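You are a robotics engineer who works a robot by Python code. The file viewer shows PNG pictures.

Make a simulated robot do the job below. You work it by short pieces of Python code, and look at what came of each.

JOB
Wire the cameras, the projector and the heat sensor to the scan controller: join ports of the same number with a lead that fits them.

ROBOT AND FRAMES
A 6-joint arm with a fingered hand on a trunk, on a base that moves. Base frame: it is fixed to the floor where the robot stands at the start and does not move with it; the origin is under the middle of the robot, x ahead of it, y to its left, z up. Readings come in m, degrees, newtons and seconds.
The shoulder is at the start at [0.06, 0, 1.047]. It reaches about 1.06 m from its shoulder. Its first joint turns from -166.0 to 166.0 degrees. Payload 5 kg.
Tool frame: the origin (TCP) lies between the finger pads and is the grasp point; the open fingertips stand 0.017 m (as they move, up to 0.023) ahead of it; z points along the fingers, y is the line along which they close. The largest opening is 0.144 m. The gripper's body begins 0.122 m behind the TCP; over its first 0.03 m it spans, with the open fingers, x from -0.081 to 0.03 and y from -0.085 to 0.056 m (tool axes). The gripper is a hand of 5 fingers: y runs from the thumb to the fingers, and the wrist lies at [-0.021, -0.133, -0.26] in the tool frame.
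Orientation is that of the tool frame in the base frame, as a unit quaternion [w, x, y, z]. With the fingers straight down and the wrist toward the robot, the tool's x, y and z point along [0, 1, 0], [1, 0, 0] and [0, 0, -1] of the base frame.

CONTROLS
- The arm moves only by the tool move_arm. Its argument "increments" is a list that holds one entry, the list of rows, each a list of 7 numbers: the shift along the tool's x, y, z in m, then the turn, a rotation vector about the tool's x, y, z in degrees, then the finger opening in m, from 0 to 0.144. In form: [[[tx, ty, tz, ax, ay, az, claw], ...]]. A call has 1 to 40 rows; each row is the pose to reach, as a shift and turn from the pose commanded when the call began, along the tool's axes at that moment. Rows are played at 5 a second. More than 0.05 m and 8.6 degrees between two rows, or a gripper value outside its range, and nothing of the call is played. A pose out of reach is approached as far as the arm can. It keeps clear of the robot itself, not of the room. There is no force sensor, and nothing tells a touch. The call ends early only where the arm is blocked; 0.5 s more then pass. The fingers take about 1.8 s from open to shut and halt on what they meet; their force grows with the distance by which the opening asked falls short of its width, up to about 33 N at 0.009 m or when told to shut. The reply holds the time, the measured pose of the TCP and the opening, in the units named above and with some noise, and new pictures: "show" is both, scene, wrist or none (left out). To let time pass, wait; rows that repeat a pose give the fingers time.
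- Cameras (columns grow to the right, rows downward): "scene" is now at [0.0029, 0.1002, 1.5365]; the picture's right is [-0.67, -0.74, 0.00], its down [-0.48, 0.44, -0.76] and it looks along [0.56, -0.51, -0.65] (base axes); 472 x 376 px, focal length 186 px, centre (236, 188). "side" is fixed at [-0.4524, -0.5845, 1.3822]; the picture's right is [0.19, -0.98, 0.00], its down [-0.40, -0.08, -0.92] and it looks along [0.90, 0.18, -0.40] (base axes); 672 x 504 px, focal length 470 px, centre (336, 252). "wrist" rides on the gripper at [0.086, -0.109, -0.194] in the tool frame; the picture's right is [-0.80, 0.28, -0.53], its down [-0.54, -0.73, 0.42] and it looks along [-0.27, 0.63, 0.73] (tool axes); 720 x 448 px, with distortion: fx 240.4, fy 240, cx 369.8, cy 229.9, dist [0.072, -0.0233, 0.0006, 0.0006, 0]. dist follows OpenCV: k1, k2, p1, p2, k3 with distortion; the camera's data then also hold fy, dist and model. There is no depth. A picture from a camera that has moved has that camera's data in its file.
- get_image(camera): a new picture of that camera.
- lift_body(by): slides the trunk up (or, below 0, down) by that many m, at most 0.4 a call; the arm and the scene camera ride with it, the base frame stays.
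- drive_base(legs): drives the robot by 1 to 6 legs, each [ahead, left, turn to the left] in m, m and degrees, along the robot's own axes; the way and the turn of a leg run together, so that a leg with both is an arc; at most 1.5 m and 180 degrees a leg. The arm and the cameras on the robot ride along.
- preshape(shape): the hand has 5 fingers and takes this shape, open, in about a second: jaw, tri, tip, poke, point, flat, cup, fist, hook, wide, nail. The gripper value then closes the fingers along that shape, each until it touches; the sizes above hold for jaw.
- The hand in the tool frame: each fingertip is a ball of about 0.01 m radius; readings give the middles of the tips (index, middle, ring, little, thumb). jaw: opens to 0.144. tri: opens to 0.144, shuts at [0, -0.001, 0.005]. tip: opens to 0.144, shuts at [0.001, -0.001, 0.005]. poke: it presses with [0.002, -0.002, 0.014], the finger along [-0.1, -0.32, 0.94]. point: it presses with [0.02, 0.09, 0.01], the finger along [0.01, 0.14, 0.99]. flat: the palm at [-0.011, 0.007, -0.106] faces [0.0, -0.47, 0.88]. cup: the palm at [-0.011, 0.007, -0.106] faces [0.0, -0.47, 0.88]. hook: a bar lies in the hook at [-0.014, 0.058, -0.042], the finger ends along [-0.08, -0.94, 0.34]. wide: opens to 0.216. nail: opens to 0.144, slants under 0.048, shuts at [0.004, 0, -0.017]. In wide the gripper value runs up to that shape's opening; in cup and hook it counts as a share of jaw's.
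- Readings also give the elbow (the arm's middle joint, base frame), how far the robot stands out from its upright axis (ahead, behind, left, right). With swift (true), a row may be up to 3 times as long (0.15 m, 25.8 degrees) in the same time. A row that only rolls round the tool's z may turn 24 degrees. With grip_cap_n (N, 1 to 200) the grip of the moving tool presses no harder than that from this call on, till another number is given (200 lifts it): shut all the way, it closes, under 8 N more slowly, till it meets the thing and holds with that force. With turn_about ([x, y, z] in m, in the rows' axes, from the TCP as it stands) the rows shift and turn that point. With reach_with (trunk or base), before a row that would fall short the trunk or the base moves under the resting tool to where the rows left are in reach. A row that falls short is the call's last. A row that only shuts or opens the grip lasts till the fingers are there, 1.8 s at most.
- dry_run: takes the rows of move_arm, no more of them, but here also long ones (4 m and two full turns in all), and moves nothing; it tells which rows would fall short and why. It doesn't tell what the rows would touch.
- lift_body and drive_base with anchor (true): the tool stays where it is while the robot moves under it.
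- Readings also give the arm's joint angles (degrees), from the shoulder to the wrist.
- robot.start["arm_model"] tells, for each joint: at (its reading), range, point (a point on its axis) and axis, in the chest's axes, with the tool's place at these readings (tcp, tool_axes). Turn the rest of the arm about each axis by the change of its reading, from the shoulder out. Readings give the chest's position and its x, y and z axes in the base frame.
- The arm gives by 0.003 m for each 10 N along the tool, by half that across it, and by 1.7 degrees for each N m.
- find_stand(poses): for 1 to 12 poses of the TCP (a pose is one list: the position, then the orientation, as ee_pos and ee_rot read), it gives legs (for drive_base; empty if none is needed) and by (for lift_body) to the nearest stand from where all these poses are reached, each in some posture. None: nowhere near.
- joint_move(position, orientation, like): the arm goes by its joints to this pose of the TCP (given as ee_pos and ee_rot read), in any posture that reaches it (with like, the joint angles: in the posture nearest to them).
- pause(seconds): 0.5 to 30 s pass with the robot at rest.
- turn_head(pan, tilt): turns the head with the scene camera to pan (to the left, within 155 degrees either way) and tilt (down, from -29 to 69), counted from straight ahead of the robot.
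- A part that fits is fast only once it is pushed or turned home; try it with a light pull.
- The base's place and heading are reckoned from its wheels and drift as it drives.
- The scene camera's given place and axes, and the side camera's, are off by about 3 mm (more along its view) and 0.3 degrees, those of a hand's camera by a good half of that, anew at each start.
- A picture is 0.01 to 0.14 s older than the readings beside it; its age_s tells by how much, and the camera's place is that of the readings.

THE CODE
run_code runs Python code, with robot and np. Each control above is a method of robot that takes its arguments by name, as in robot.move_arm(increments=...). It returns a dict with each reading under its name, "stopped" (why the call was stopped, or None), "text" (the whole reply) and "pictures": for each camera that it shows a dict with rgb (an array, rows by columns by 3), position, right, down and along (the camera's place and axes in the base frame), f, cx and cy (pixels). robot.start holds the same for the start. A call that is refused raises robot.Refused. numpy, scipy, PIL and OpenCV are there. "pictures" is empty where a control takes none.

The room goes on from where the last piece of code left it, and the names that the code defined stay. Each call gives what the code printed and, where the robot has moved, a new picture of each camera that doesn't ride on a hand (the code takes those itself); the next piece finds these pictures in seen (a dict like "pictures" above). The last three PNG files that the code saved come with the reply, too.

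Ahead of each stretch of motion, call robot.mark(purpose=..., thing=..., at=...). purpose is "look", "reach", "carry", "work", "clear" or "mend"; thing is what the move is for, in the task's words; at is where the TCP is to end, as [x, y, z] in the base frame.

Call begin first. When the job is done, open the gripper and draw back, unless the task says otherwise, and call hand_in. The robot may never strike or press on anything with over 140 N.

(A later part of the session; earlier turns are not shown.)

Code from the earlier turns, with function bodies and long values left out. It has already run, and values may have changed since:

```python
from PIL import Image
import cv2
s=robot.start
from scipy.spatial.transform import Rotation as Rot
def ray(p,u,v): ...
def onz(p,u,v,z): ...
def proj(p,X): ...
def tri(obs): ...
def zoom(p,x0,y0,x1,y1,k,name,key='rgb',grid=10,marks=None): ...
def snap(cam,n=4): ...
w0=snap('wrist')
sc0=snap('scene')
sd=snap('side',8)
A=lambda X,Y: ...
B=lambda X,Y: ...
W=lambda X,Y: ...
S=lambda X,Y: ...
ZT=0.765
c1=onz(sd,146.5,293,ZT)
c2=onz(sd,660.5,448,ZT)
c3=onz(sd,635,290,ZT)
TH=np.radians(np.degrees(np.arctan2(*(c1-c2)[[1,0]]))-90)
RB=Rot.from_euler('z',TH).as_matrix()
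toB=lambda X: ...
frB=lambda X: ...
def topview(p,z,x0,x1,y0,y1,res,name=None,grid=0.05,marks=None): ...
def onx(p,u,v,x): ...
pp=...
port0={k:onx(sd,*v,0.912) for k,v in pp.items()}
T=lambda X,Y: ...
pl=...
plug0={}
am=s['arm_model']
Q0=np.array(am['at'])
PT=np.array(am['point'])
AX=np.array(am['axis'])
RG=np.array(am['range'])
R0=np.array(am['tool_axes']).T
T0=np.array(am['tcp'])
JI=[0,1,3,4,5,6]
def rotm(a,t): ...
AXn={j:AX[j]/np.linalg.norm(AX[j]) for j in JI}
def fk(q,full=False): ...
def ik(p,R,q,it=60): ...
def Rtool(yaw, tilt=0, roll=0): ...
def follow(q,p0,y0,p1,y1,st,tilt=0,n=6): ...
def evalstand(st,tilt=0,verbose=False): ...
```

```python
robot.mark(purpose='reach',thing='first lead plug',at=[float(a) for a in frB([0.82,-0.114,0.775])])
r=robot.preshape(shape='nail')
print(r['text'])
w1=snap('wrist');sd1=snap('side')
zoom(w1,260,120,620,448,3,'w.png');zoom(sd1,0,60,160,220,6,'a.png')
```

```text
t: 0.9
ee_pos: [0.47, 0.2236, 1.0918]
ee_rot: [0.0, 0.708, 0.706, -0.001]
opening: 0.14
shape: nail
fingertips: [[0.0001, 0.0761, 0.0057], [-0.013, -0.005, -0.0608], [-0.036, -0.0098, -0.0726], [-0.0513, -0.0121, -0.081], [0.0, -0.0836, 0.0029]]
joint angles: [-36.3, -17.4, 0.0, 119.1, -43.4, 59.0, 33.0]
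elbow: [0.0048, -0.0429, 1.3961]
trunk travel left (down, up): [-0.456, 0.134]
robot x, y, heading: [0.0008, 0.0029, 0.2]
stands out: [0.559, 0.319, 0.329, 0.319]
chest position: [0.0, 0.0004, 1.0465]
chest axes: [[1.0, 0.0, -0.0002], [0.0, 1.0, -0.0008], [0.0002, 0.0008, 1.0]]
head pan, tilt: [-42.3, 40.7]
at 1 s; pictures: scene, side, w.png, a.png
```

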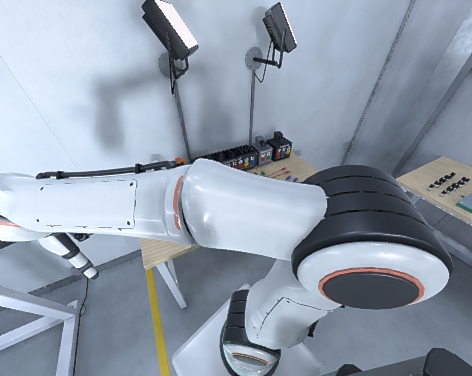

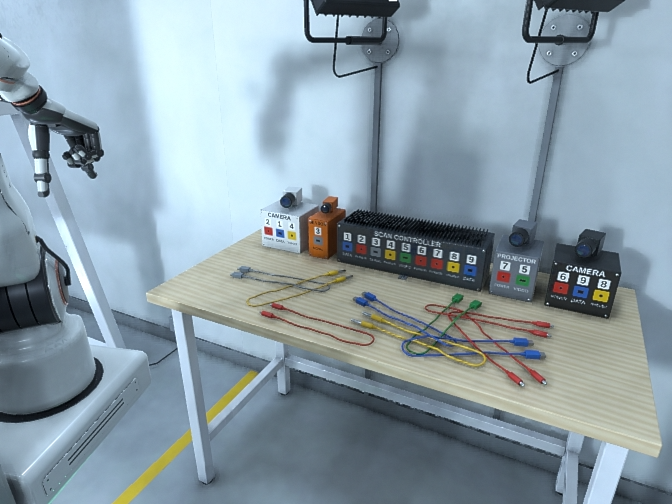

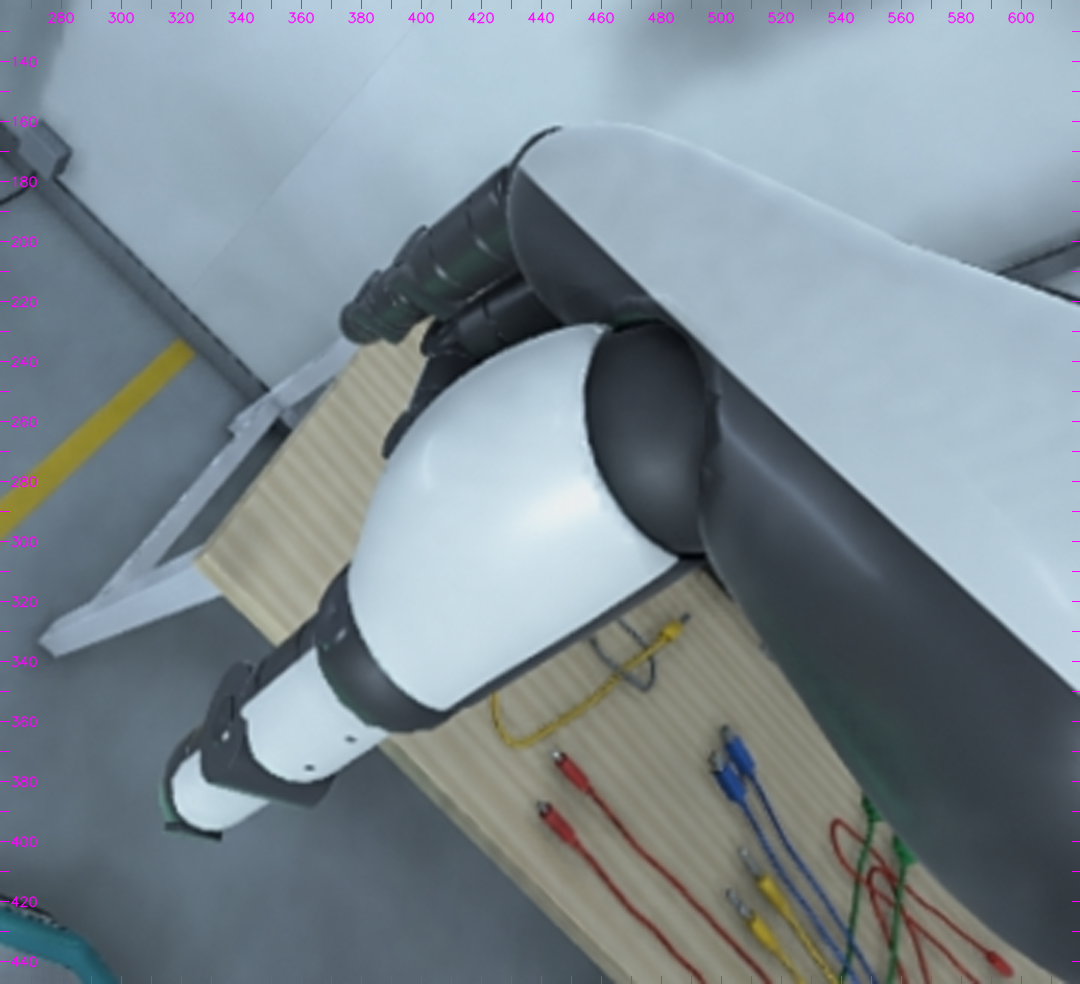

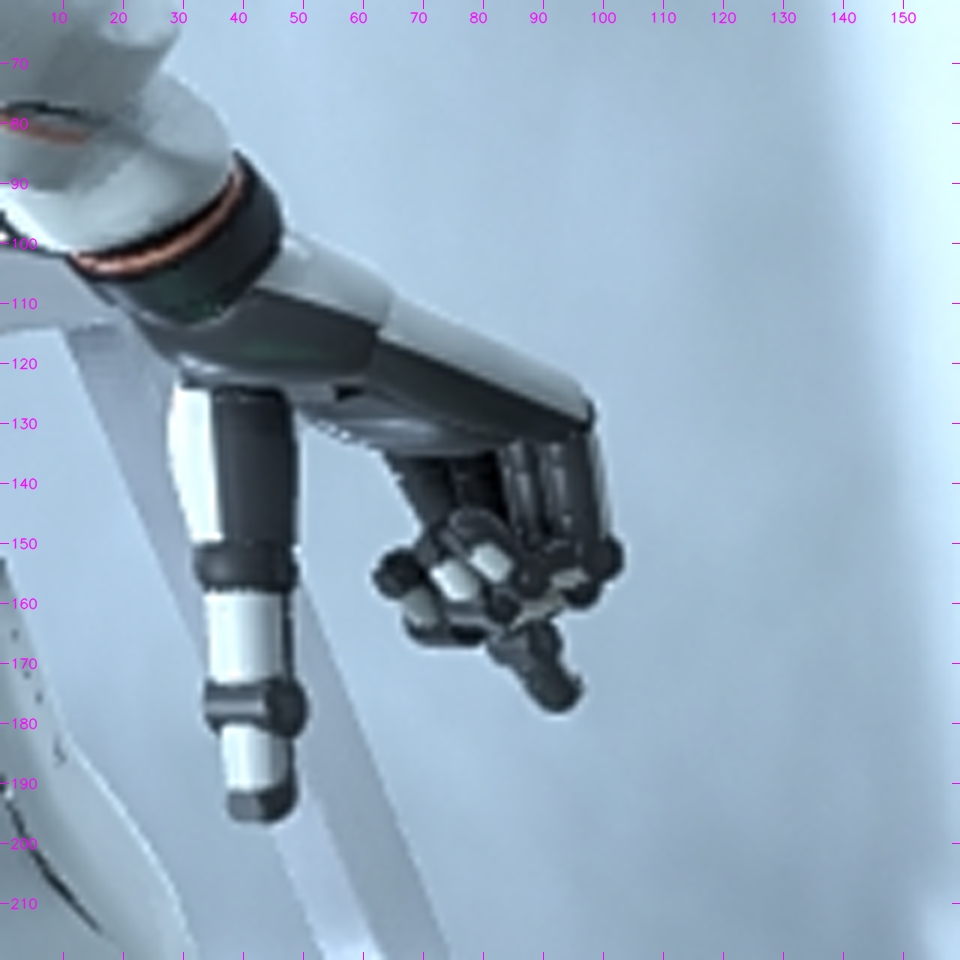

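```python
def evalgrp(st,ports,plugs,home,tilt=0,verbose=False):
    Rh=Rot.from_euler('z',st[2],degrees=True).as_matrix();c=np.array([st[0],st[1],st[3]])
    ps=Rh@T0+c
    qh,e,sm=follow(Q0,ps,90+st[2],home,0,st,tilt,10)
    bad=[];qs=[];smin=1
    if verbose: print('home',qh.round(),e)
    for k in ports:
        q,e,sm=follow(qh,home,0,port0[k]-np.array([0.01,0,0]),0,st,tilt,4);qs.append(q);smin=min(sm,smin)
        if verbose: print(k,q.round(),round(e,4),round(sm,3))
        if e>1e-3: bad.append(k)
    for k in plugs:
        c_,y=plug0[k]
        q,e,sm=follow(qh,home,0,np.r_[c_,0.775],y,st,tilt,8);qs.append(q);smin=min(sm,smin)
        if verbose: print(k,q.round(),round(e,4),round(sm,3))
        if e>1e-3: bad.append(k)
    qs=np.array(qs)
    return bad,round(smin,3),qs[:,3].min().round(),qs[:,3].max().round()
LP=['L2','L1','L4','S3','C1','C2','C3','C4'];LG=['gy_a','gy_b','y1_a','y1_b','r1_a','r1_b','b1_a','b1_b']
RP=['C5','C6','C7','C8','C9','P7','P5','R6','R9','R8'];RGp=['y2_a','y2_b','g_a','g_b','r2_a','r2_b','b2_a','b2_b','r3_a','r3_b']
for bx in [0.12,0.17,0.22]:
    for by in [0.05,0.12,0.2,0.28]:
        for z in [1.047]:
            print('L',bx,by,z,evalgrp((bx,by,0,z),LP,LG,np.array([0.78,-0.05,0.9])))
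for bx in [0.12,0.17,0.22]:
    for by in [-0.3,-0.38,-0.46,-0.54]:
        for z in [1.047]:
            print('R',bx,by,z,evalgrp((bx,by,0,z),RP,RGp,np.array([0.78,-0.55,0.9])))
```

```text
L 0.12 0.05 1.047 (['r1_a', 'r1_b'], np.float64(0.005), np.float64(39.0), np.float64(147.0))
L 0.12 0.12 1.047 (['gy_b', 'r1_a', 'r1_b'], np.float64(0.01), np.float64(41.0), np.float64(147.0))
L 0.12 0.2 1.047 (['C4', 'gy_a', 'gy_b'], np.float64(0.005), np.float64(2.0), np.float64(135.0))
L 0.12 0.28 1.047 (['C3', 'C4'], np.float64(0.002), np.float64(9.0), np.float64(127.0))
L 0.17 0.05 1.047 (['r1_a', 'r1_b'], np.float64(0.002), np.float64(61.0), np.float64(147.0))
L 0.17 0.12 1.047 (['gy_a', 'gy_b', 'r1_a', 'r1_b'], np.float64(0.006), np.float64(62.0), np.float64(147.0))
L 0.17 0.2 1.047 (['gy_a', 'gy_b'], np.float64(0.004), np.float64(49.0), np.float64(142.0))
L 0.17 0.28 1.047 (['gy_a'], np.float64(0.005), np.float64(19.0), np.float64(135.0))
L 0.22 0.05 1.047 (['gy_b', 'r1_a', 'r1_b', 'b1_a', 'b1_b'], np.float64(0.002), np.float64(75.0), np.float64(147.0))
L 0.22 0.12 1.047 (['gy_a', 'gy_b', 'r1_a', 'r1_b'], np.float64(0.003), np.float64(77.0), np.float64(147.0))
L 0.22 0.2 1.047 (['gy_a', 'gy_b', 'r1_a'], np.float64(0.005), np.float64(66.0), np.float64(147.0))
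L 0.22 0.28 1.047 (['gy_a', 'gy_b'], np.float64(0.006), np.float64(51.0), np.float64(147.0))
R 0.12 -0.3 1.047 (['R9', 'R8', 'y2_b', 'r2_a', 'r2_b'], np.float64(0.003), np.float64(2.0), np.float64(147.0))
R 0.12 -0.38 1.047 (['r2_a'], np.float64(0.003), np.float64(2.0), np.float64(146.0))
R 0.12 -0.46 1.047 (['r2_a'], np.float64(0.006), np.float64(20.0), np.float64(142.0))
R 0.12 -0.54 1.047 (['C5', 'C6'], np.float64(0.004), np.float64(2.0), np.float64(135.0))
R 0.17 -0.3 1.047 (['y2_a', 'y2_b', 'r2_a'], np.float64(0.023), np.float64(10.0), np.float64(147.0))
R 0.17 -0.38 1.047 (['y2_a', 'y2_b'], np.float64(0.029), np.float64(34.0), np.float64(147.0))
R 0.17 -0.46 1.047 (['y2_b'], np.float64(0.041), np.float64(48.0), np.float64(147.0))
R 0.17 -0.54 1.047 ([], np.float64(0.038), np.float64(37.0), np.float64(142.0))
R 0.22 -0.3 1.047 (['y2_a', 'y2_b'], np.float64(0.006), np.float64(42.0), np.float64(147.0))
R 0.22 -0.38 1.047 (['y2_a', 'y2_b'], np.float64(0.027), np.float64(58.0), np.float64(147.0))
R 0.22 -0.46 1.047 (['y2_a', 'y2_b'], np.float64(0.045), np.float64(67.0), np.float64(147.0))
R 0.22 -0.54 1.047 (['y2_b'], np.float64(0.056), np.float64(58.0), np.float64(147.0))
at 1 s; pictures: none, as the robot has not moved
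```

```python
for z in [0.95,1.047,1.15]:
  for bx in [0.04,0.1,0.16]:
    for by in [0.0,0.1,0.2,0.3]:
            print('L',bx,by,z,*evalgrp((bx,by,0,z),LP,LG,np.array([0.78,-0.05,0.9]),25))
for z in [1.047,1.15]:
  for bx in [0.04,0.1,0.16]:
    for by in [-0.2,-0.3,-0.4]:
            print('R',bx,by,z,*evalgrp((bx,by,0,z),RP,RGp,np.array([0.78,-0.55,0.9]),25))
```

```text
L 0.04 0.0 0.95 [] 0.008 40.0 136.0
L 0.04 0.1 0.95 [] 0.014 54.0 125.0
L 0.04 0.2 0.95 [] 0.022 34.0 111.0
L 0.04 0.3 0.95 ['C3', 'C4', 'b1_a', 'b1_b'] 0.019 11.0 100.0
L 0.1 0.0 0.95 [] 0.003 63.0 144.0
L 0.1 0.1 0.95 [] 0.009 73.0 132.0
L 0.1 0.2 0.95 [] 0.016 60.0 120.0
L 0.1 0.3 0.95 [] 0.026 36.0 110.0
L 0.16 0.0 0.95 ['r1_a', 'r1_b'] 0.001 79.0 147.0
L 0.16 0.1 0.95 [] 0.007 88.0 138.0
L 0.16 0.2 0.95 [] 0.014 77.0 130.0
L 0.16 0.3 0.95 [] 0.022 52.0 119.0
L 0.04 0.0 1.047 ['gy_a', 'gy_b', 'r1_a', 'r1_b', 'b1_a', 'b1_b'] 0.001 44.0 136.0
L 0.04 0.1 1.047 ['gy_a', 'gy_b', 'r1_a', 'r1_b'] 0.001 57.0 125.0
L 0.04 0.2 1.047 ['gy_a', 'r1_b'] 0.003 39.0 111.0
L 0.04 0.3 1.047 ['C3', 'C4', 'gy_b', 'b1_a', 'b1_b'] 0.003 2.0 100.0
L 0.1 0.0 1.047 ['gy_a', 'gy_b', 'r1_a', 'r1_b', 'b1_a', 'b1_b'] 0.004 66.0 144.0
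L 0.1 0.1 1.047 ['gy_a', 'gy_b', 'r1_a', 'r1_b', 'b1_a', 'b1_b'] 0.003 76.0 132.0
L 0.1 0.2 1.047 ['gy_a', 'gy_b', 'r1_a', 'r1_b'] 0.001 63.0 120.0
L 0.1 0.3 1.047 [] 0.003 36.0 110.0
L 0.16 0.0 1.047 ['gy_a', 'gy_b', 'r1_a', 'r1_b', 'b1_a', 'b1_b'] 0.001 81.0 147.0
L 0.16 0.1 1.047 ['gy_a', 'gy_b', 'r1_a', 'r1_b', 'b1_a', 'b1_b'] 0.003 90.0 138.0
L 0.16 0.2 1.047 ['gy_a', 'gy_b', 'r1_a', 'r1_b', 'b1_a', 'b1_b'] 0.001 79.0 130.0
L 0.16 0.3 1.047 ['gy_a', 'r1_a'] 0.002 53.0 119.0
L 0.04 0.0 1.15 ['gy_a', 'gy_b', 'r1_a', 'r1_b', 'b1_a', 'b1_b'] 0.003 40.0 145.0
L 0.04 0.1 1.15 ['gy_a', 'gy_b', 'r1_a', 'r1_b', 'b1_a', 'b1_b'] 0.009 54.0 135.0
L 0.04 0.2 1.15 ['gy_a', 'gy_b', 'r1_a', 'r1_b', 'b1_a', 'b1_b'] 0.002 34.0 107.0
L 0.04 0.3 1.15 ['C3', 'C4', 'gy_a', 'gy_b', 'r1_a', 'r1_b', 'b1_a', 'b1_b'] 0.0 22.0 96.0
L 0.1 0.0 1.15 ['gy_a', 'gy_b', 'r1_a', 'r1_b', 'b1_a', 'b1_b'] 0.001 63.0 147.0
L 0.1 0.1 1.15 ['gy_a', 'gy_b', 'r1_a', 'r1_b', 'b1_a', 'b1_b'] 0.006 73.0 145.0
L 0.1 0.2 1.15 ['gy_a', 'gy_b', 'r1_a', 'r1_b', 'b1_a', 'b1_b'] 0.005 60.0 127.0
L 0.1 0.3 1.15 ['gy_a', 'gy_b', 'r1_a', 'r1_b', 'b1_a', 'b1_b'] 0.001 23.0 106.0
L 0.16 0.0 1.15 ['gy_a', 'gy_b', 'r1_a', 'r1_b', 'b1_a', 'b1_b'] 0.013 79.0 147.0
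L 0.16 0.1 1.15 ['gy_a', 'gy_b', 'r1_a', 'r1_b', 'b1_a', 'b1_b'] 0.001 88.0 147.0
L 0.16 0.2 1.15 ['gy_a', 'gy_b', 'r1_a', 'r1_b', 'b1_a', 'b1_b'] 0.004 76.0 139.0
L 0.16 0.3 1.15 ['gy_a', 'gy_b', 'r1_a', 'r1_b', 'b1_a', 'b1_b'] 0.001 46.0 124.0
R 0.04 -0.2 1.047 ['R6', 'R9', 'R8', 'r2_a', 'r2_b', 'r3_a', 'r3_b'] 0.005 2.0 123.0
R 0.04 -0.3 1.047 ['y2_a', 'y2_b', 'r2_a', 'r2_b', 'r3_a'] 0.001 2.0 131.0
R 0.04 -0.4 1.047 ['y2_a', 'y2_b', 'r2_a', 'r2_b'] 0.0 10.0 136.0
R 0.1 -0.2 1.047 ['R8', 'y2_a', 'y2_b', 'r2_a', 'r2_b', 'r3_a'] 0.0 2.0 132.0
R 0.1 -0.3 1.047 ['y2_a', 'y2_b', 'r2_a'] 0.0 11.0 143.0
R 0.1 -0.4 1.047 ['y2_a', 'y2_b', 'r2_a', 'r3_b'] 0.011 5.0 147.0
R 0.16 -0.2 1.047 ['y2_a', 'y2_b', 'r2_a'] 0.002 25.0 140.0
R 0.16 -0.3 1.047 ['y2_a', 'y2_b'] 0.007 42.0 147.0
R 0.16 -0.4 1.047 ['y2_a', 'y2_b', 'r3_b'] 0.023 55.0 147.0
R 0.04 -0.2 1.15 ['R6', 'R9', 'R8', 'y2_a', 'y2_b', 'r2_a', 'r2_b', 'r3_a', 'r3_b'] 0.0 3.0 129.0
R 0.04 -0.3 1.15 ['R8', 'y2_a', 'y2_b', 'r2_a', 'r2_b', 'r3_a'] 0.009 2.0 135.0
R 0.04 -0.4 1.15 ['y2_a', 'y2_b', 'r2_a', 'r2_b'] 0.011 2.0 135.0
R 0.1 -0.2 1.15 ['R8', 'y2_a', 'y2_b', 'r2_a', 'r2_b', 'r3_a'] 0.002 2.0 141.0
R 0.1 -0.3 1.15 ['y2_a', 'y2_b', 'r2_a', 'r2_b'] 0.0 10.0 147.0
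R 0.1 -0.4 1.15 ['y2_a', 'y2_b', 'r2_a', 'r3_a', 'r3_b'] 0.015 22.0 146.0
R 0.16 -0.2 1.15 ['y2_a', 'y2_b', 'r2_a'] 0.01 19.0 147.0
R 0.16 -0.3 1.15 ['y2_a', 'y2_b', 'r3_b'] 0.034 33.0 147.0
R 0.16 -0.4 1.15 ['y2_a', 'y2_b', 'r3_a', 'r3_b'] 0.046 49.0 147.0
at 1 s; pictures: none, as the robot has not moved
```

```python
for z in [0.8,0.88]:
  for bx in [0.08,0.14,0.2]:
    for by in [0.0,0.1,0.2]:
            print('L',bx,by,z,*evalgrp((bx,by,0,z),LP,LG,np.array([0.78,-0.05,0.9]),25))
for z in [0.8,0.88,0.95]:
  for bx in [0.14,0.2,0.25]:
    for by in [-0.15,-0.22,-0.3,-0.4]:
            print('R',bx,by,z,*evalgrp((bx,by,0,z),RP,RGp,np.array([0.78,-0.55,0.9]),25))
```

```text
L 0.08 0.0 0.8 [] 0.044 40.0 132.0
L 0.08 0.1 0.8 [] 0.056 54.0 121.0
L 0.08 0.2 0.8 [] 0.04 34.0 109.0
L 0.14 0.0 0.8 [] 0.048 62.0 139.0
L 0.14 0.1 0.8 [] 0.053 72.0 127.0
L 0.14 0.2 0.8 [] 0.059 59.0 119.0
L 0.2 0.0 0.8 [] 0.046 77.0 144.0
L 0.2 0.1 0.8 [] 0.051 86.0 134.0
L 0.2 0.2 0.8 [] 0.057 75.0 127.0
L 0.08 0.0 0.88 [] 0.027 52.0 138.0
L 0.08 0.1 0.88 [] 0.032 63.0 127.0
L 0.08 0.2 0.88 [] 0.039 48.0 115.0
L 0.14 0.0 0.88 [] 0.024 70.0 145.0
L 0.14 0.1 0.88 [] 0.029 80.0 133.0
L 0.14 0.2 0.88 [] 0.035 68.0 124.0
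L 0.2 0.0 0.88 ['r1_a', 'r1_b'] 0.023 84.0 147.0
L 0.2 0.1 0.88 [] 0.028 93.0 140.0
L 0.2 0.2 0.88 [] 0.035 82.0 133.0
R 0.14 -0.15 0.8 ['R9', 'R8', 'r2_a', 'r2_b', 'r3_a', 'r3_b'] 0.007 2.0 123.0
R 0.14 -0.22 0.8 ['R8', 'r2_a', 'r2_b', 'r3_a', 'r3_b'] 0.004 2.0 131.0
R 0.14 -0.3 0.8 ['r2_a', 'r3_a', 'r3_b'] 0.009 2.0 137.0
R 0.14 -0.4 0.8 ['r2_a', 'r3_a'] 0.008 28.0 141.0
R 0.2 -0.15 0.8 ['R8', 'r2_a', 'r2_b', 'r3_a', 'r3_b'] 0.002 2.0 129.0
R 0.2 -0.22 0.8 ['r3_a'] 0.02 2.0 137.0
R 0.2 -0.3 0.8 [] 0.031 48.0 144.0
R 0.2 -0.4 0.8 ['y2_b'] 0.044 59.0 147.0
R 0.25 -0.15 0.8 ['r3_a'] 0.019 2.0 133.0
R 0.25 -0.22 0.8 [] 0.03 53.0 142.0
R 0.25 -0.3 0.8 ['y2_b'] 0.053 65.0 147.0
R 0.25 -0.4 0.8 ['y2_a', 'y2_b'] 0.045 74.0 147.0
R 0.14 -0.15 0.88 ['R8', 'r2_a', 'r2_b', 'r3_a', 'r3_b'] 0.011 2.0 129.0
R 0.14 -0.22 0.88 ['r2_a', 'r2_b', 'r3_a'] 0.004 2.0 136.0
R 0.14 -0.3 0.88 [] 0.0 12.0 143.0
R 0.14 -0.4 0.88 ['y2_b'] 0.023 41.0 147.0
R 0.2 -0.15 0.88 ['r2_a', 'r3_a'] 0.014 20.0 135.0
R 0.2 -0.22 0.88 [] 0.036 41.0 144.0
R 0.2 -0.3 0.88 ['y2_a', 'y2_b'] 0.033 56.0 147.0
R 0.2 -0.4 0.88 ['y2_a', 'y2_b'] 0.026 66.0 147.0
R 0.25 -0.15 0.88 [] 0.029 45.0 139.0
R 0.25 -0.22 0.88 ['y2_b'] 0.038 61.0 147.0
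R 0.25 -0.3 0.88 ['y2_a', 'y2_b'] 0.035 72.0 147.0
R 0.25 -0.4 0.88 ['y2_a', 'y2_b'] 0.03 80.0 147.0
R 0.14 -0.15 0.95 ['R8', 'r2_a', 'r2_b', 'r3_a'] 0.015 2.0 131.0
R 0.14 -0.22 0.95 ['r2_a', 'r3_a'] 0.003 2.0 139.0
R 0.14 -0.3 0.95 [] 0.011 28.0 146.0
R 0.14 -0.4 0.95 ['y2_b'] 0.003 46.0 147.0
R 0.2 -0.15 0.95 ['r3_a'] 0.0 12.0 138.0
R 0.2 -0.22 0.95 [] 0.016 45.0 147.0
R 0.2 -0.3 0.95 ['y2_a', 'y2_b'] 0.01 59.0 147.0
R 0.2 -0.4 0.95 ['y2_a', 'y2_b'] 0.005 69.0 147.0
R 0.25 -0.15 0.95 [] 0.023 49.0 143.0
R 0.25 -0.22 0.95 ['y2_a', 'y2_b'] 0.017 64.0 147.0
R 0.25 -0.3 0.95 ['y2_a', 'y2_b'] 0.015 74.0 147.0
R 0.25 -0.4 0.95 ['y2_a', 'y2_b'] 0.0 82.0 147.0
at 1 s; pictures: none, as the robot has not moved
```

```python
for uv in [(236,190),(105,262),(0,322),(40,10)]: print('frame foot',toB(onz(w0,*uv,0)))
Image.fromarray(sc0['rgb']).resize((1416,1128),Image.LANCZOS).save('sc.png')
ps=[robot.get_image(camera='wrist')['pictures']['wrist'] for i in range(8)]
print(np.std([p['position'] for p in ps],0),np.std([p['along'] for p in ps],0))
print(robot.get_image(camera='wrist')['text'])
p=w0;Rt=Rot.from_quat([0.707,0.707,0,0]).as_matrix()
print(Rt.T@(p['position']-np.array(s['ee_pos'])),Rt.T@p['right'],Rt.T@p['down'],Rt.T@p['along'])
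```

```text
frame foot [0.9345 0.941  0.    ]
frame foot [0.3516 0.9153 0.    ]
frame foot [0.071  0.9077 0.    ]
frame foot [0.8832 2.1678 0.    ]
[0. 0. 0.] [0. 0. 0.]
taken
[ 0.0865 -0.1091 -0.194 ] [-0.7962  0.283  -0.5347] [-0.5417 -0.7269  0.4221] [-0.2691  0.6257  0.7321]
at 1 s; pictures: sc.png
```

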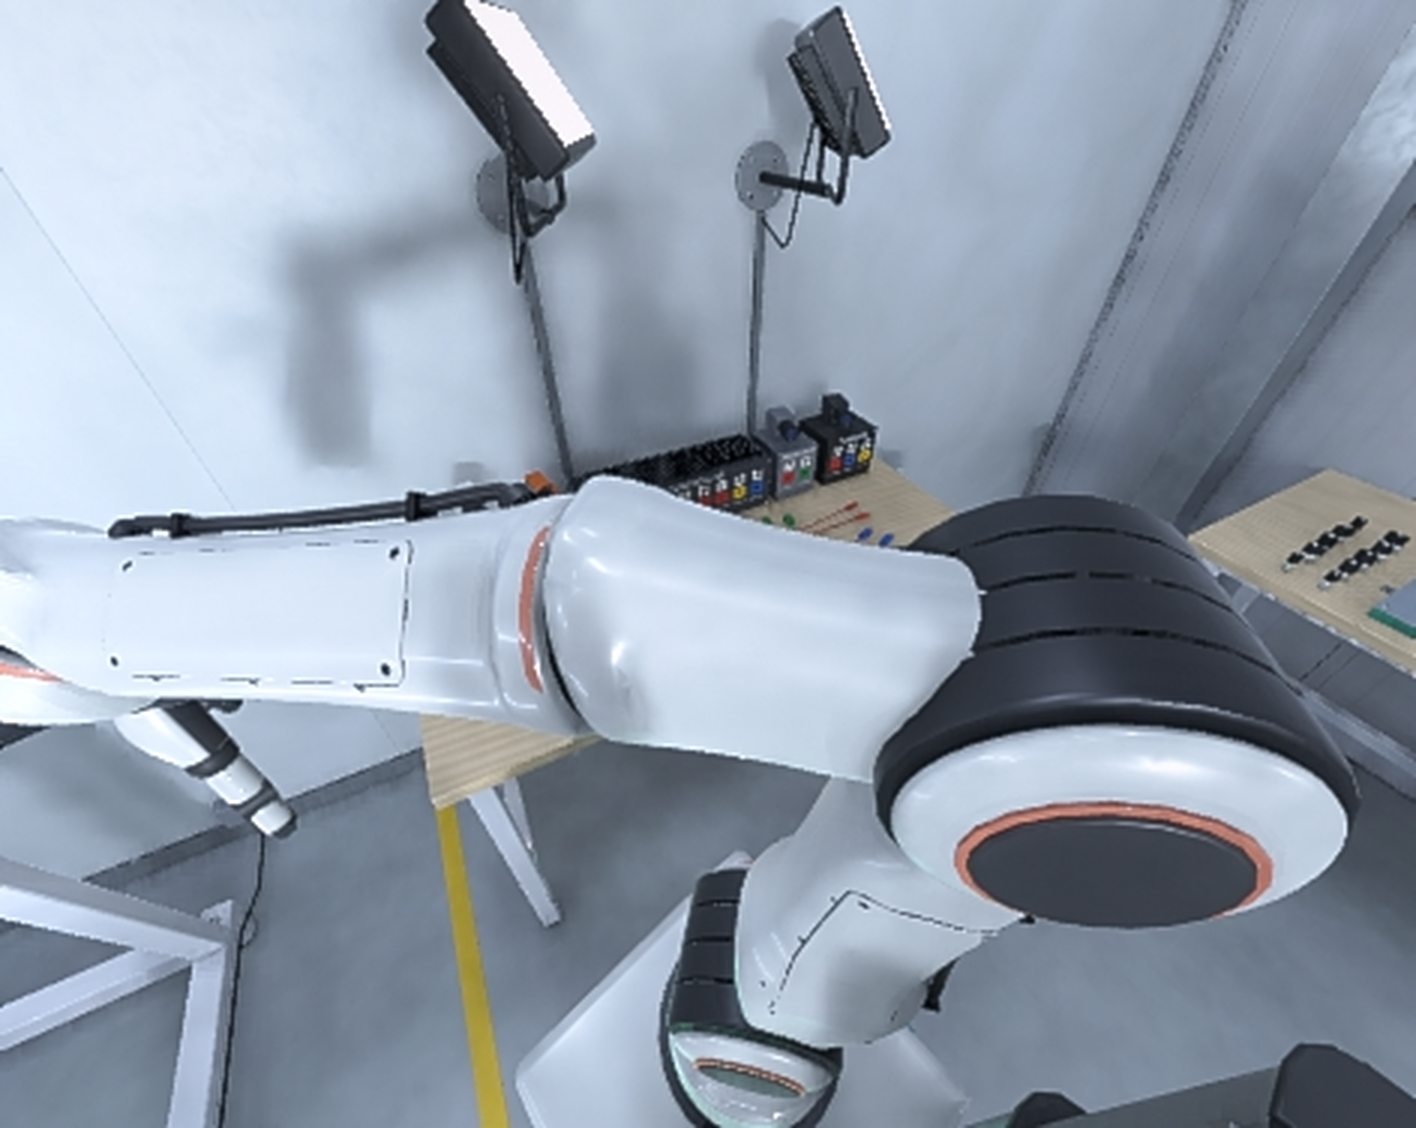

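```python
L=lambda a:[float(x) for x in a]
robot.mark(purpose='reach',thing='first lead plug',at=L(frB([0.82,-0.114,0.775])))
r=robot.drive_base(legs=[[0.12,0.07,-15.9]])
print(r['stopped'],r['robot x, y, heading'],r['ee_pos'])
r=robot.lift_body(by=-0.19)
print(r['text'])
print(toB(r['chest position']),toB(r['ee_pos']))
w2=snap('wrist');Image.fromarray(w2['rgb']).save('w.png')
```

```text
None [0.1301, 0.0494, -16.0] [0.6411, 0.1371, 1.0911]
t: 5.4
ee_pos: [0.6421, 0.1376, 0.9016]
ee_rot: [0.001, 0.798, 0.602, -0.001]
opening: 0.14
shape: nail
fingertips: [[0.0001, 0.0761, 0.0057], [-0.013, -0.005, -0.0657], [-0.035, -0.0099, -0.0781], [-0.0515, -0.0104, -0.0876], [0.0, -0.0836, 0.0029]]
joint angles: [-36.2, -17.3, 0.0, 119.2, -43.3, 58.7, 33.1]
elbow: [0.125, 0.0093, 1.2094]
trunk travel left (down, up): [-0.266, 0.324]
robot x, y, heading: [0.1302, 0.0495, -16.0]
stands out: [0.559, 0.319, 0.329, 0.319]
chest position: [0.1298, 0.0521, 0.8589]
chest axes: [[0.9612, -0.2759, -0.0003], [0.2759, 0.9612, -0.0008], [0.0005, 0.0007, 1.0]]
head pan, tilt: [-42.3, 40.7]
[0.1108 0.0854 0.8589] [0.5806 0.3067 0.9016]
at 5 s; pictures: scene, side, w.png
```

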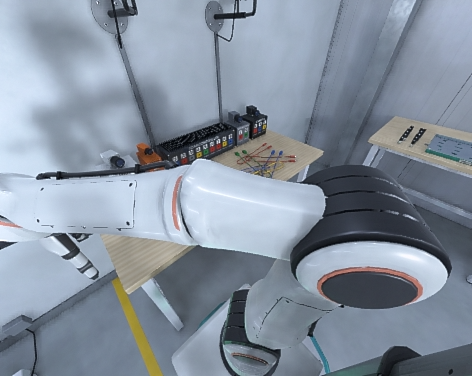

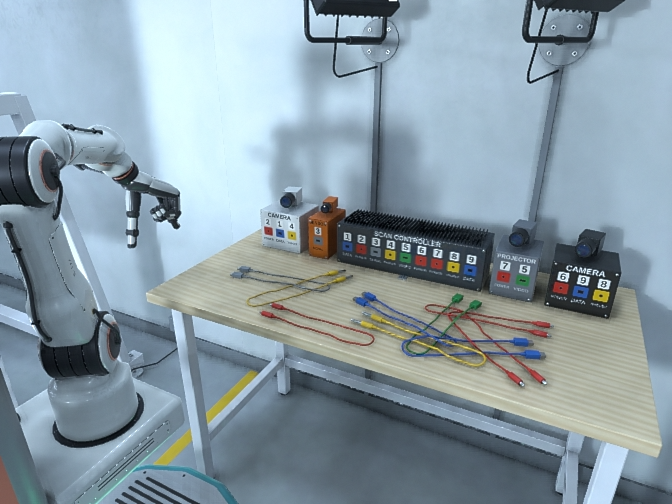

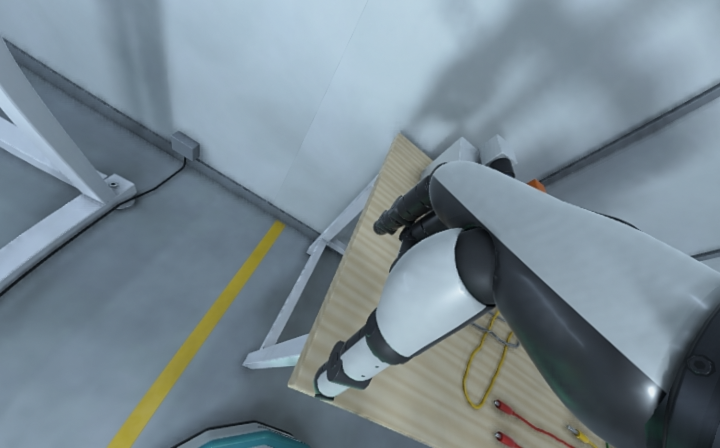

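```python
def qmat(q): return Rot.from_quat([q[1],q[2],q[3],q[0]]).as_matrix()
def Rpar(R):
    # inverse of Rtool: yaw, tilt, roll
    M=R@np.array([[1,0,0],[0,-1,0],[0,0,-1.]])
    a=Rot.from_matrix(M).as_euler('ZXY',degrees=True)
    return np.array([a[0],-a[2],a[1]])
print(Rpar(Rtool(-100,25,4)))
class St: pass
G=St();G.log=[];G.pics=[]
def upd(r):
    G.r=r;G.p=toB(r['ee_pos']);G.R=RB.T@qmat(r['ee_rot']);G.par=Rpar(G.R);G.q=np.array(r['joint angles']);G.open=r['opening'];G.tips=np.array(r['fingertips'])[[0,4]]
upd(r)
G.cp=G.p.copy();G.cpar=G.par.copy();G.copen=0.144
def camB(p):
    return toB(p['position']),RB.T@np.array([p['right'],p['down'],p['along']]).T
for p,rr in [(w0,s),(w2,r)]:
    c,Rc=camB(p);R=RB.T@qmat(rr['ee_rot']);print(R.T@(c-toB(rr['ee_pos'])),(R.T@Rc).T.ravel())
def path(wps,v=0.22,w=40,rnd=0.04,minrows=2,end_slow=1.0):
    # wps: list of (x,y,z,yaw,tilt,roll,open); starts at commanded pose; corners rounded; eased timing
    P=np.array([np.r_[G.cp,G.cpar,G.copen]]+[np.array(a,float) for a in wps])
    def dur(a,b): return max(np.linalg.norm(b[:3]-a[:3])/v,np.linalg.norm(b[3:6]-a[3:6])/w,abs(b[6]-a[6])/0.08,1e-6)
    pts=[P[0]]
    for i in range(1,len(P)-1):
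        rr=rnd[i-1] if hasattr(rnd,'__len__') else rnd
        a,b,c=P[i-1],P[i],P[i+1]
        f1=min(0.5,rr/max(np.linalg.norm(b[:3]-a[:3]),1e-6));f2=min(0.5,rr/max(np.linalg.norm(c[:3]-b[:3]),1e-6))
        A_=b+(a-b)*f1;C_=b+(c-b)*f2
        for t in np.linspace(0,1,12): pts.append((1-t)**2*A_+2*t*(1-t)*b+t*t*C_)
    pts.append(P[-1]);pts=np.array(pts)
    S_=np.r_[0,np.cumsum([dur(pts[i],pts[i+1]) for i in range(len(pts)-1)])]
    Tt=S_[-1];ta=0.5;td=0.6*end_slow
    if Tt<(ta+td)/2: k=np.sqrt(Tt/((ta+td)/2));ta*=k;td*=k;vm=k;tc=0
    else: vm=1;tc=Tt-(ta+td)/2
    tot=ta+tc+td;n=max(minrows,int(np.ceil(tot/0.2)));ts=np.arange(1,n+1)*tot/n
    ss=np.where(ts<ta,vm*ts**2/(2*ta),np.where(ts<ta+tc,vm*(ta/2+ts-ta),Tt-vm*(tot-ts)**2/(2*td)))
    return np.stack([np.interp(ss,S_,pts[:,k]) for k in range(7)],1)
def torows(X):
    Rc=Rtool(*G.cpar);rows=[]
    for x in X:
        rows.append(L(np.r_[Rc.T@(x[:3]-G.cp),Rot.from_matrix(Rc.T@Rtool(*x[3:6])).as_rotvec(degrees=True),np.clip(x[6],0,0.144)]))
    return rows
def simq(X):
    r=G.r;Rch=RB.T@np.array(r['chest axes']).T;c=toB(r['chest position']);q=G.q.copy();qs=[q];es=[];sm=1
    for x in X:
        q,e,sv=ik(Rch.T@(x[:3]-c),Rch.T@Rtool(*x[3:6]),q,30);qs.append(q);es.append(e);sm=min(sm,sv)
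    qs=np.array(qs)
    return dict(err=round(max(es),4),smin=round(sm,3),dq=np.abs(np.diff(qs,axis=0)).max(0).round(),q=q.round(),lo=qs.min(0).round(),hi=qs.max(0).round())
def play(X,check=True,**kw):
    X=np.atleast_2d(X)
    if check:
        sq=simq(X)
        if sq['err']>0.002: raise Exception('unreachable %s'%sq)
    for i in range(0,len(X),40):
        Y=X[i:i+40]
        r=robot.move_arm(increments=[torows(Y)],**kw)
        G.cp=Y[-1,:3].copy();G.cpar=Y[-1,3:6].copy();G.copen=float(Y[-1,6]);upd(r)
        G.log.append((r['t'],G.cp.copy(),G.cpar.copy(),G.p.copy(),G.par.copy()))
        if r['stopped']: print('STOPPED',r['stopped'],r['text']);raise Exception('stopped')
    return r
def stat():
    print('t',G.r['t'],'p',G.p,'par',G.par.round(2),'err mm',((G.p-G.cp)*1000).round(1),(G.par-G.cpar).round(2),'open',G.open,'tips',G.tips.ravel(),'chest z',G.r['chest position'][2])
X=path([[0.72,0.0,0.89,-10,25,0,0.03]])
print(len(X),simq(X))
print(robot.dry_run(increments=[torows(X)])['text'])
```

```text
[-100.   25.    4.]
[ 0.0865 -0.1091 -0.194 ] [-0.7962  0.283  -0.5347 -0.5417 -0.7269  0.4221 -0.2691  0.6257  0.7321]
[ 0.0862 -0.1086 -0.1954] [-0.7968  0.2838 -0.5335 -0.5417 -0.7267  0.4225 -0.2678  0.6256  0.7327]
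16 {'err': np.float64(0.0), 'smin': np.float64(0.096), 'dq': array([3., 3., 0., 2., 2., 3., 6.]), 'q': array([ -9.,   2.,   0., 107., -70.,  82., 110.]), 'lo': array([-36., -17.,   0., 107., -70.,  59.,  33.]), 'hi': array([ -9.,   2.,   0., 120., -43.,  82., 110.])}
every row is in reach
fingertips at the last pose, as now bent (base frame): [[0.661, -0.266, 0.883], [0.658, -0.175, 0.943], [0.638, -0.16, 0.945], [0.62, -0.15, 0.947], [0.729, -0.123, 0.886]]
at 5 s; pictures: scene, side
```

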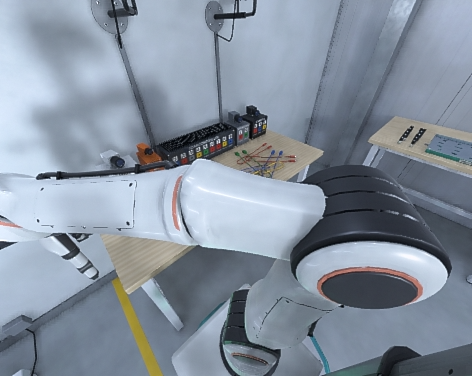

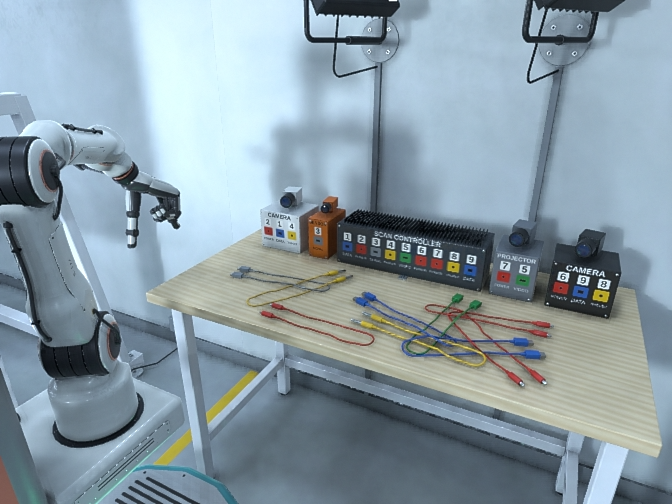

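```python
robot.mark(purpose='reach',thing='yellow lead, first plug',at=L(frB([0.82,-0.114,0.775])))
play(path([[0.73,0.0,0.87,-5,25,0,0.026]]));stat()
print(G.r['fingertips'])
def wsnap(n=4):
    p=snap('wrist',n);p['ee']=(G.p.copy(),G.R.copy());p['tips']=G.tips.copy();p['i']=len(G.pics);G.pics.append(p);return p
w3=wsnap();zoom(w3,0,0,720,448,2.5,'w.png',grid=20)
sd3=snap('side');zoom(sd3,200,130,380,300,6,'a.png')
```

```text
t 9.8 p [ 0.7277 -0.0012  0.8704] par [-5.14 24.9   0.01] err mm [-2.3 -1.2  0.4] [-0.14 -0.1   0.01] open 0.0249 tips [ 0.0034  0.0229 -0.0156  0.003  -0.0243 -0.0183] chest z 0.8588
[[0.0034, 0.0229, -0.0156], [-0.0118, -0.005, -0.0676], [-0.035, -0.0099, -0.0781], [-0.052, -0.0121, -0.0872], [0.003, -0.0243, -0.0183]]
at 10 s; pictures: scene, side, w.png, a.png
```

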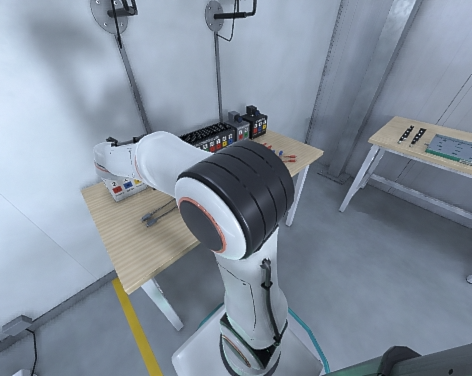

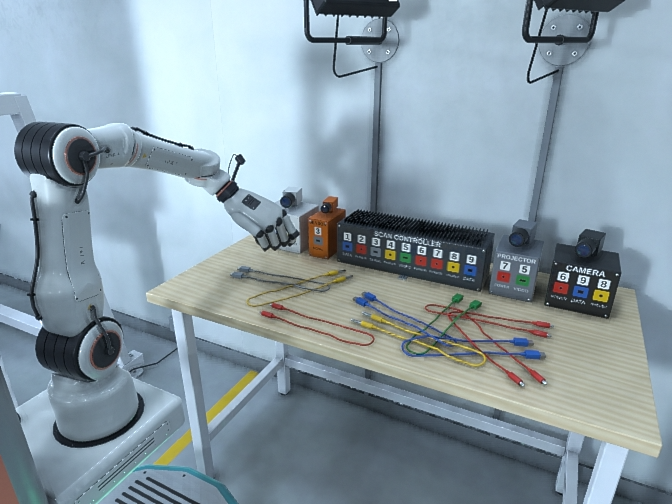

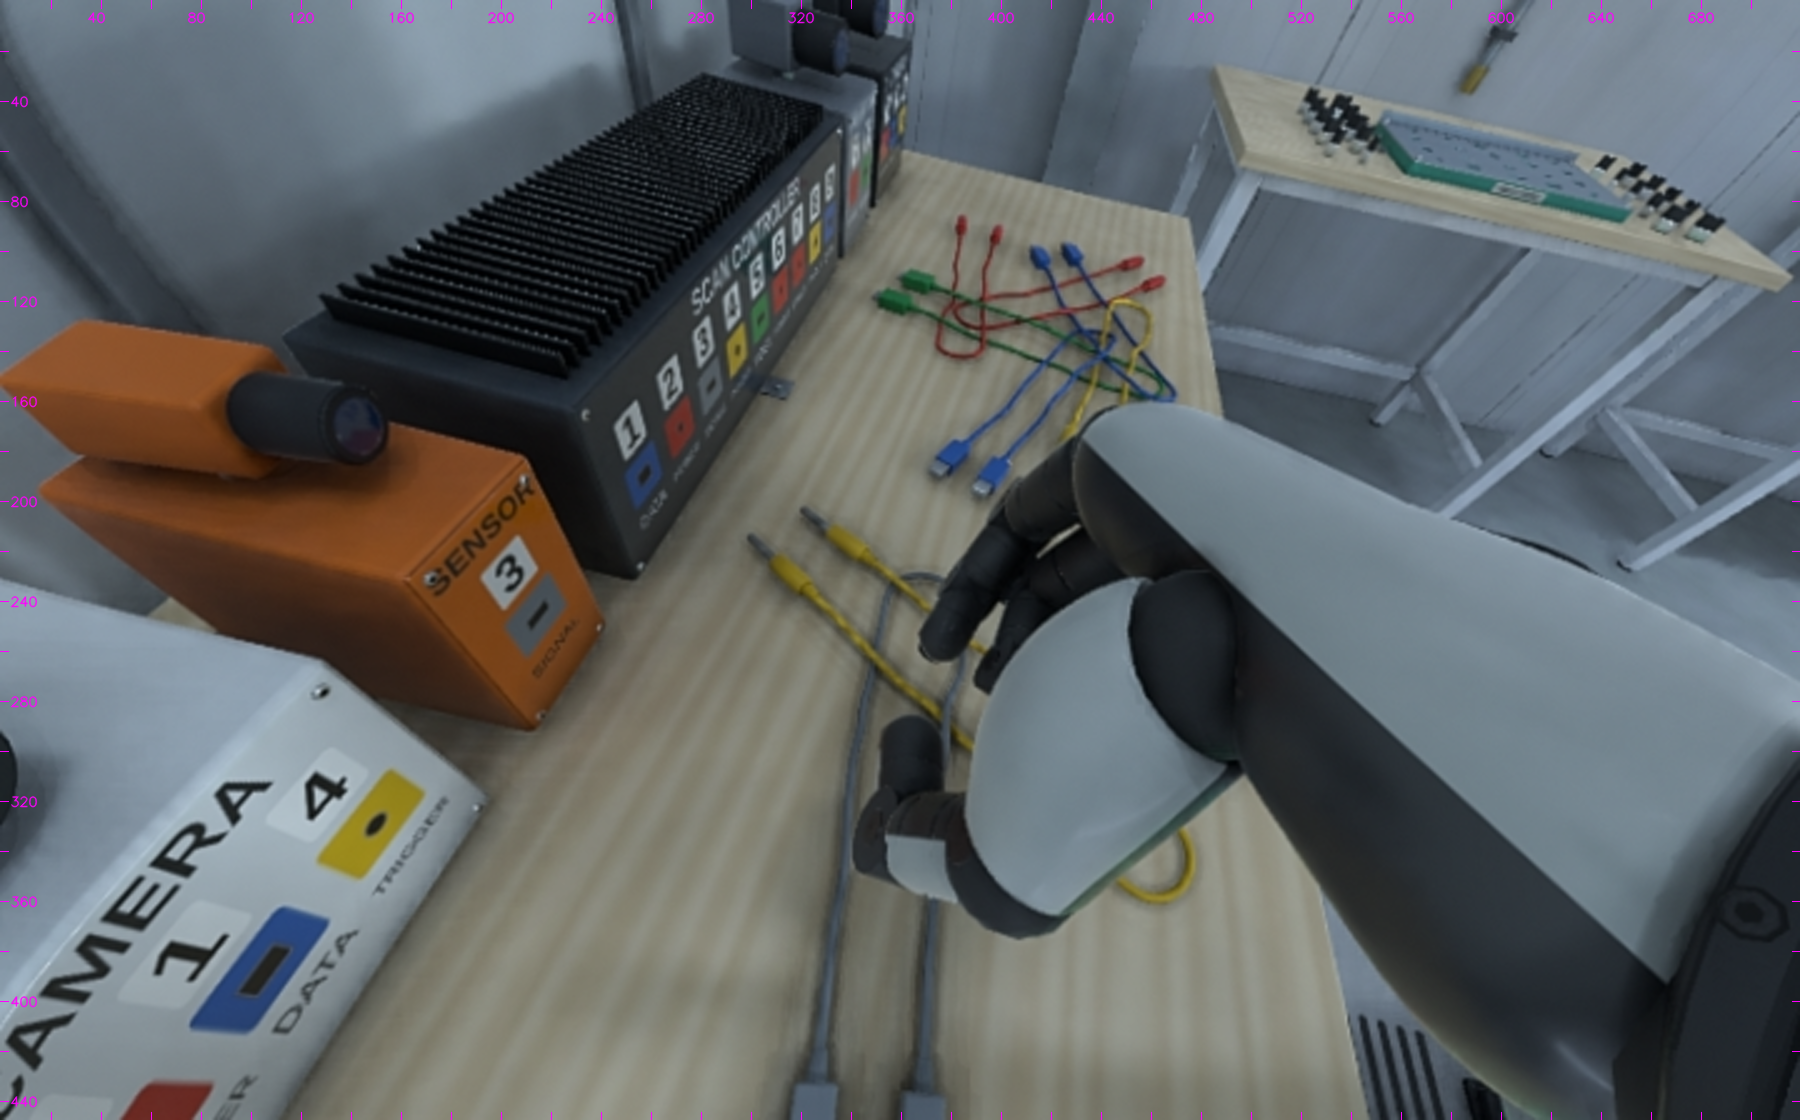

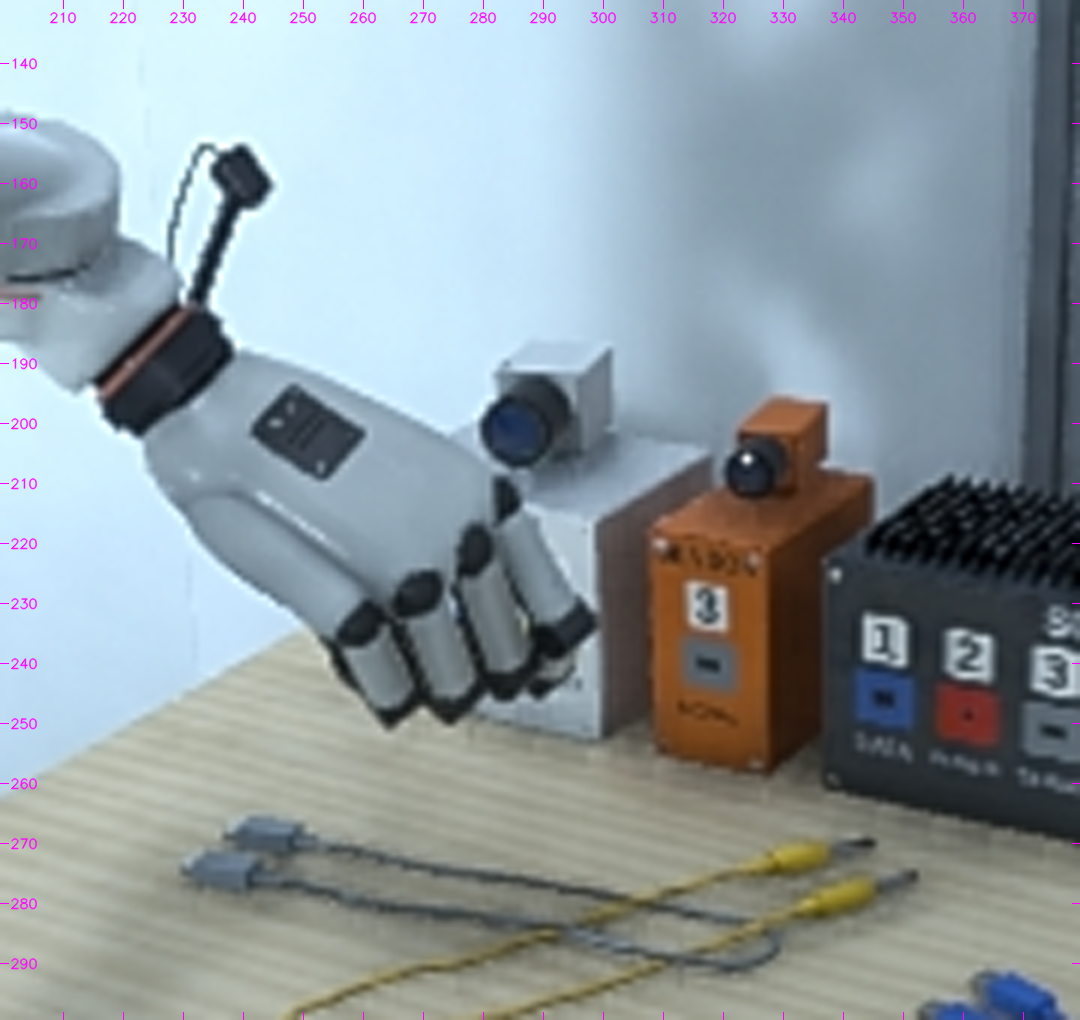

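```python
zoom(w3,285,165,415,255,12,'a.png');zoom(w3,60,140,320,440,5,'b.png')
for uv in [(265,250),(274,249.5),(283,245.5),(290,245)]:
    o,d=ray(sd3,*uv);o=G.R.T@(toB(o)-G.p);d=G.R.T@toB(d)
    for y in [0.03,0.05]:
        X=o+d*(y-o[1])/d[1];print(uv,X,'height over TCP',(G.R@X)[2].round(4))
print(proj(sd3,frB(G.p)))
c,Rc=camB(w3);print(G.R.T@(c-G.p),(G.R.T@Rc).T.ravel())
```

```text
(265, 250) [-0.0765  0.03   -0.0692] height over TCP 0.0306
(265, 250) [-0.0916  0.05   -0.0905] height over TCP 0.0436
(274, 249.5) [-0.0492  0.03   -0.0437] height over TCP 0.0189
(274, 249.5) [-0.065   0.05   -0.0657] height over TCP 0.0322
(283, 245.5) [-0.0156  0.03   -0.0256] height over TCP 0.0167
(283, 245.5) [-0.0323  0.05   -0.0481] height over TCP 0.03
(290, 245) [ 0.0081  0.03   -0.0042] height over TCP 0.0072
(290, 245) [-0.0093  0.05   -0.0273] height over TCP 0.0208
[[280.2556 245.8523]]
[ 0.0873 -0.1087 -0.1944] [-0.7966  0.2835 -0.5339 -0.5421 -0.7257  0.4234 -0.2675  0.6267  0.7319]
at 10 s; pictures: a.png, b.png
```

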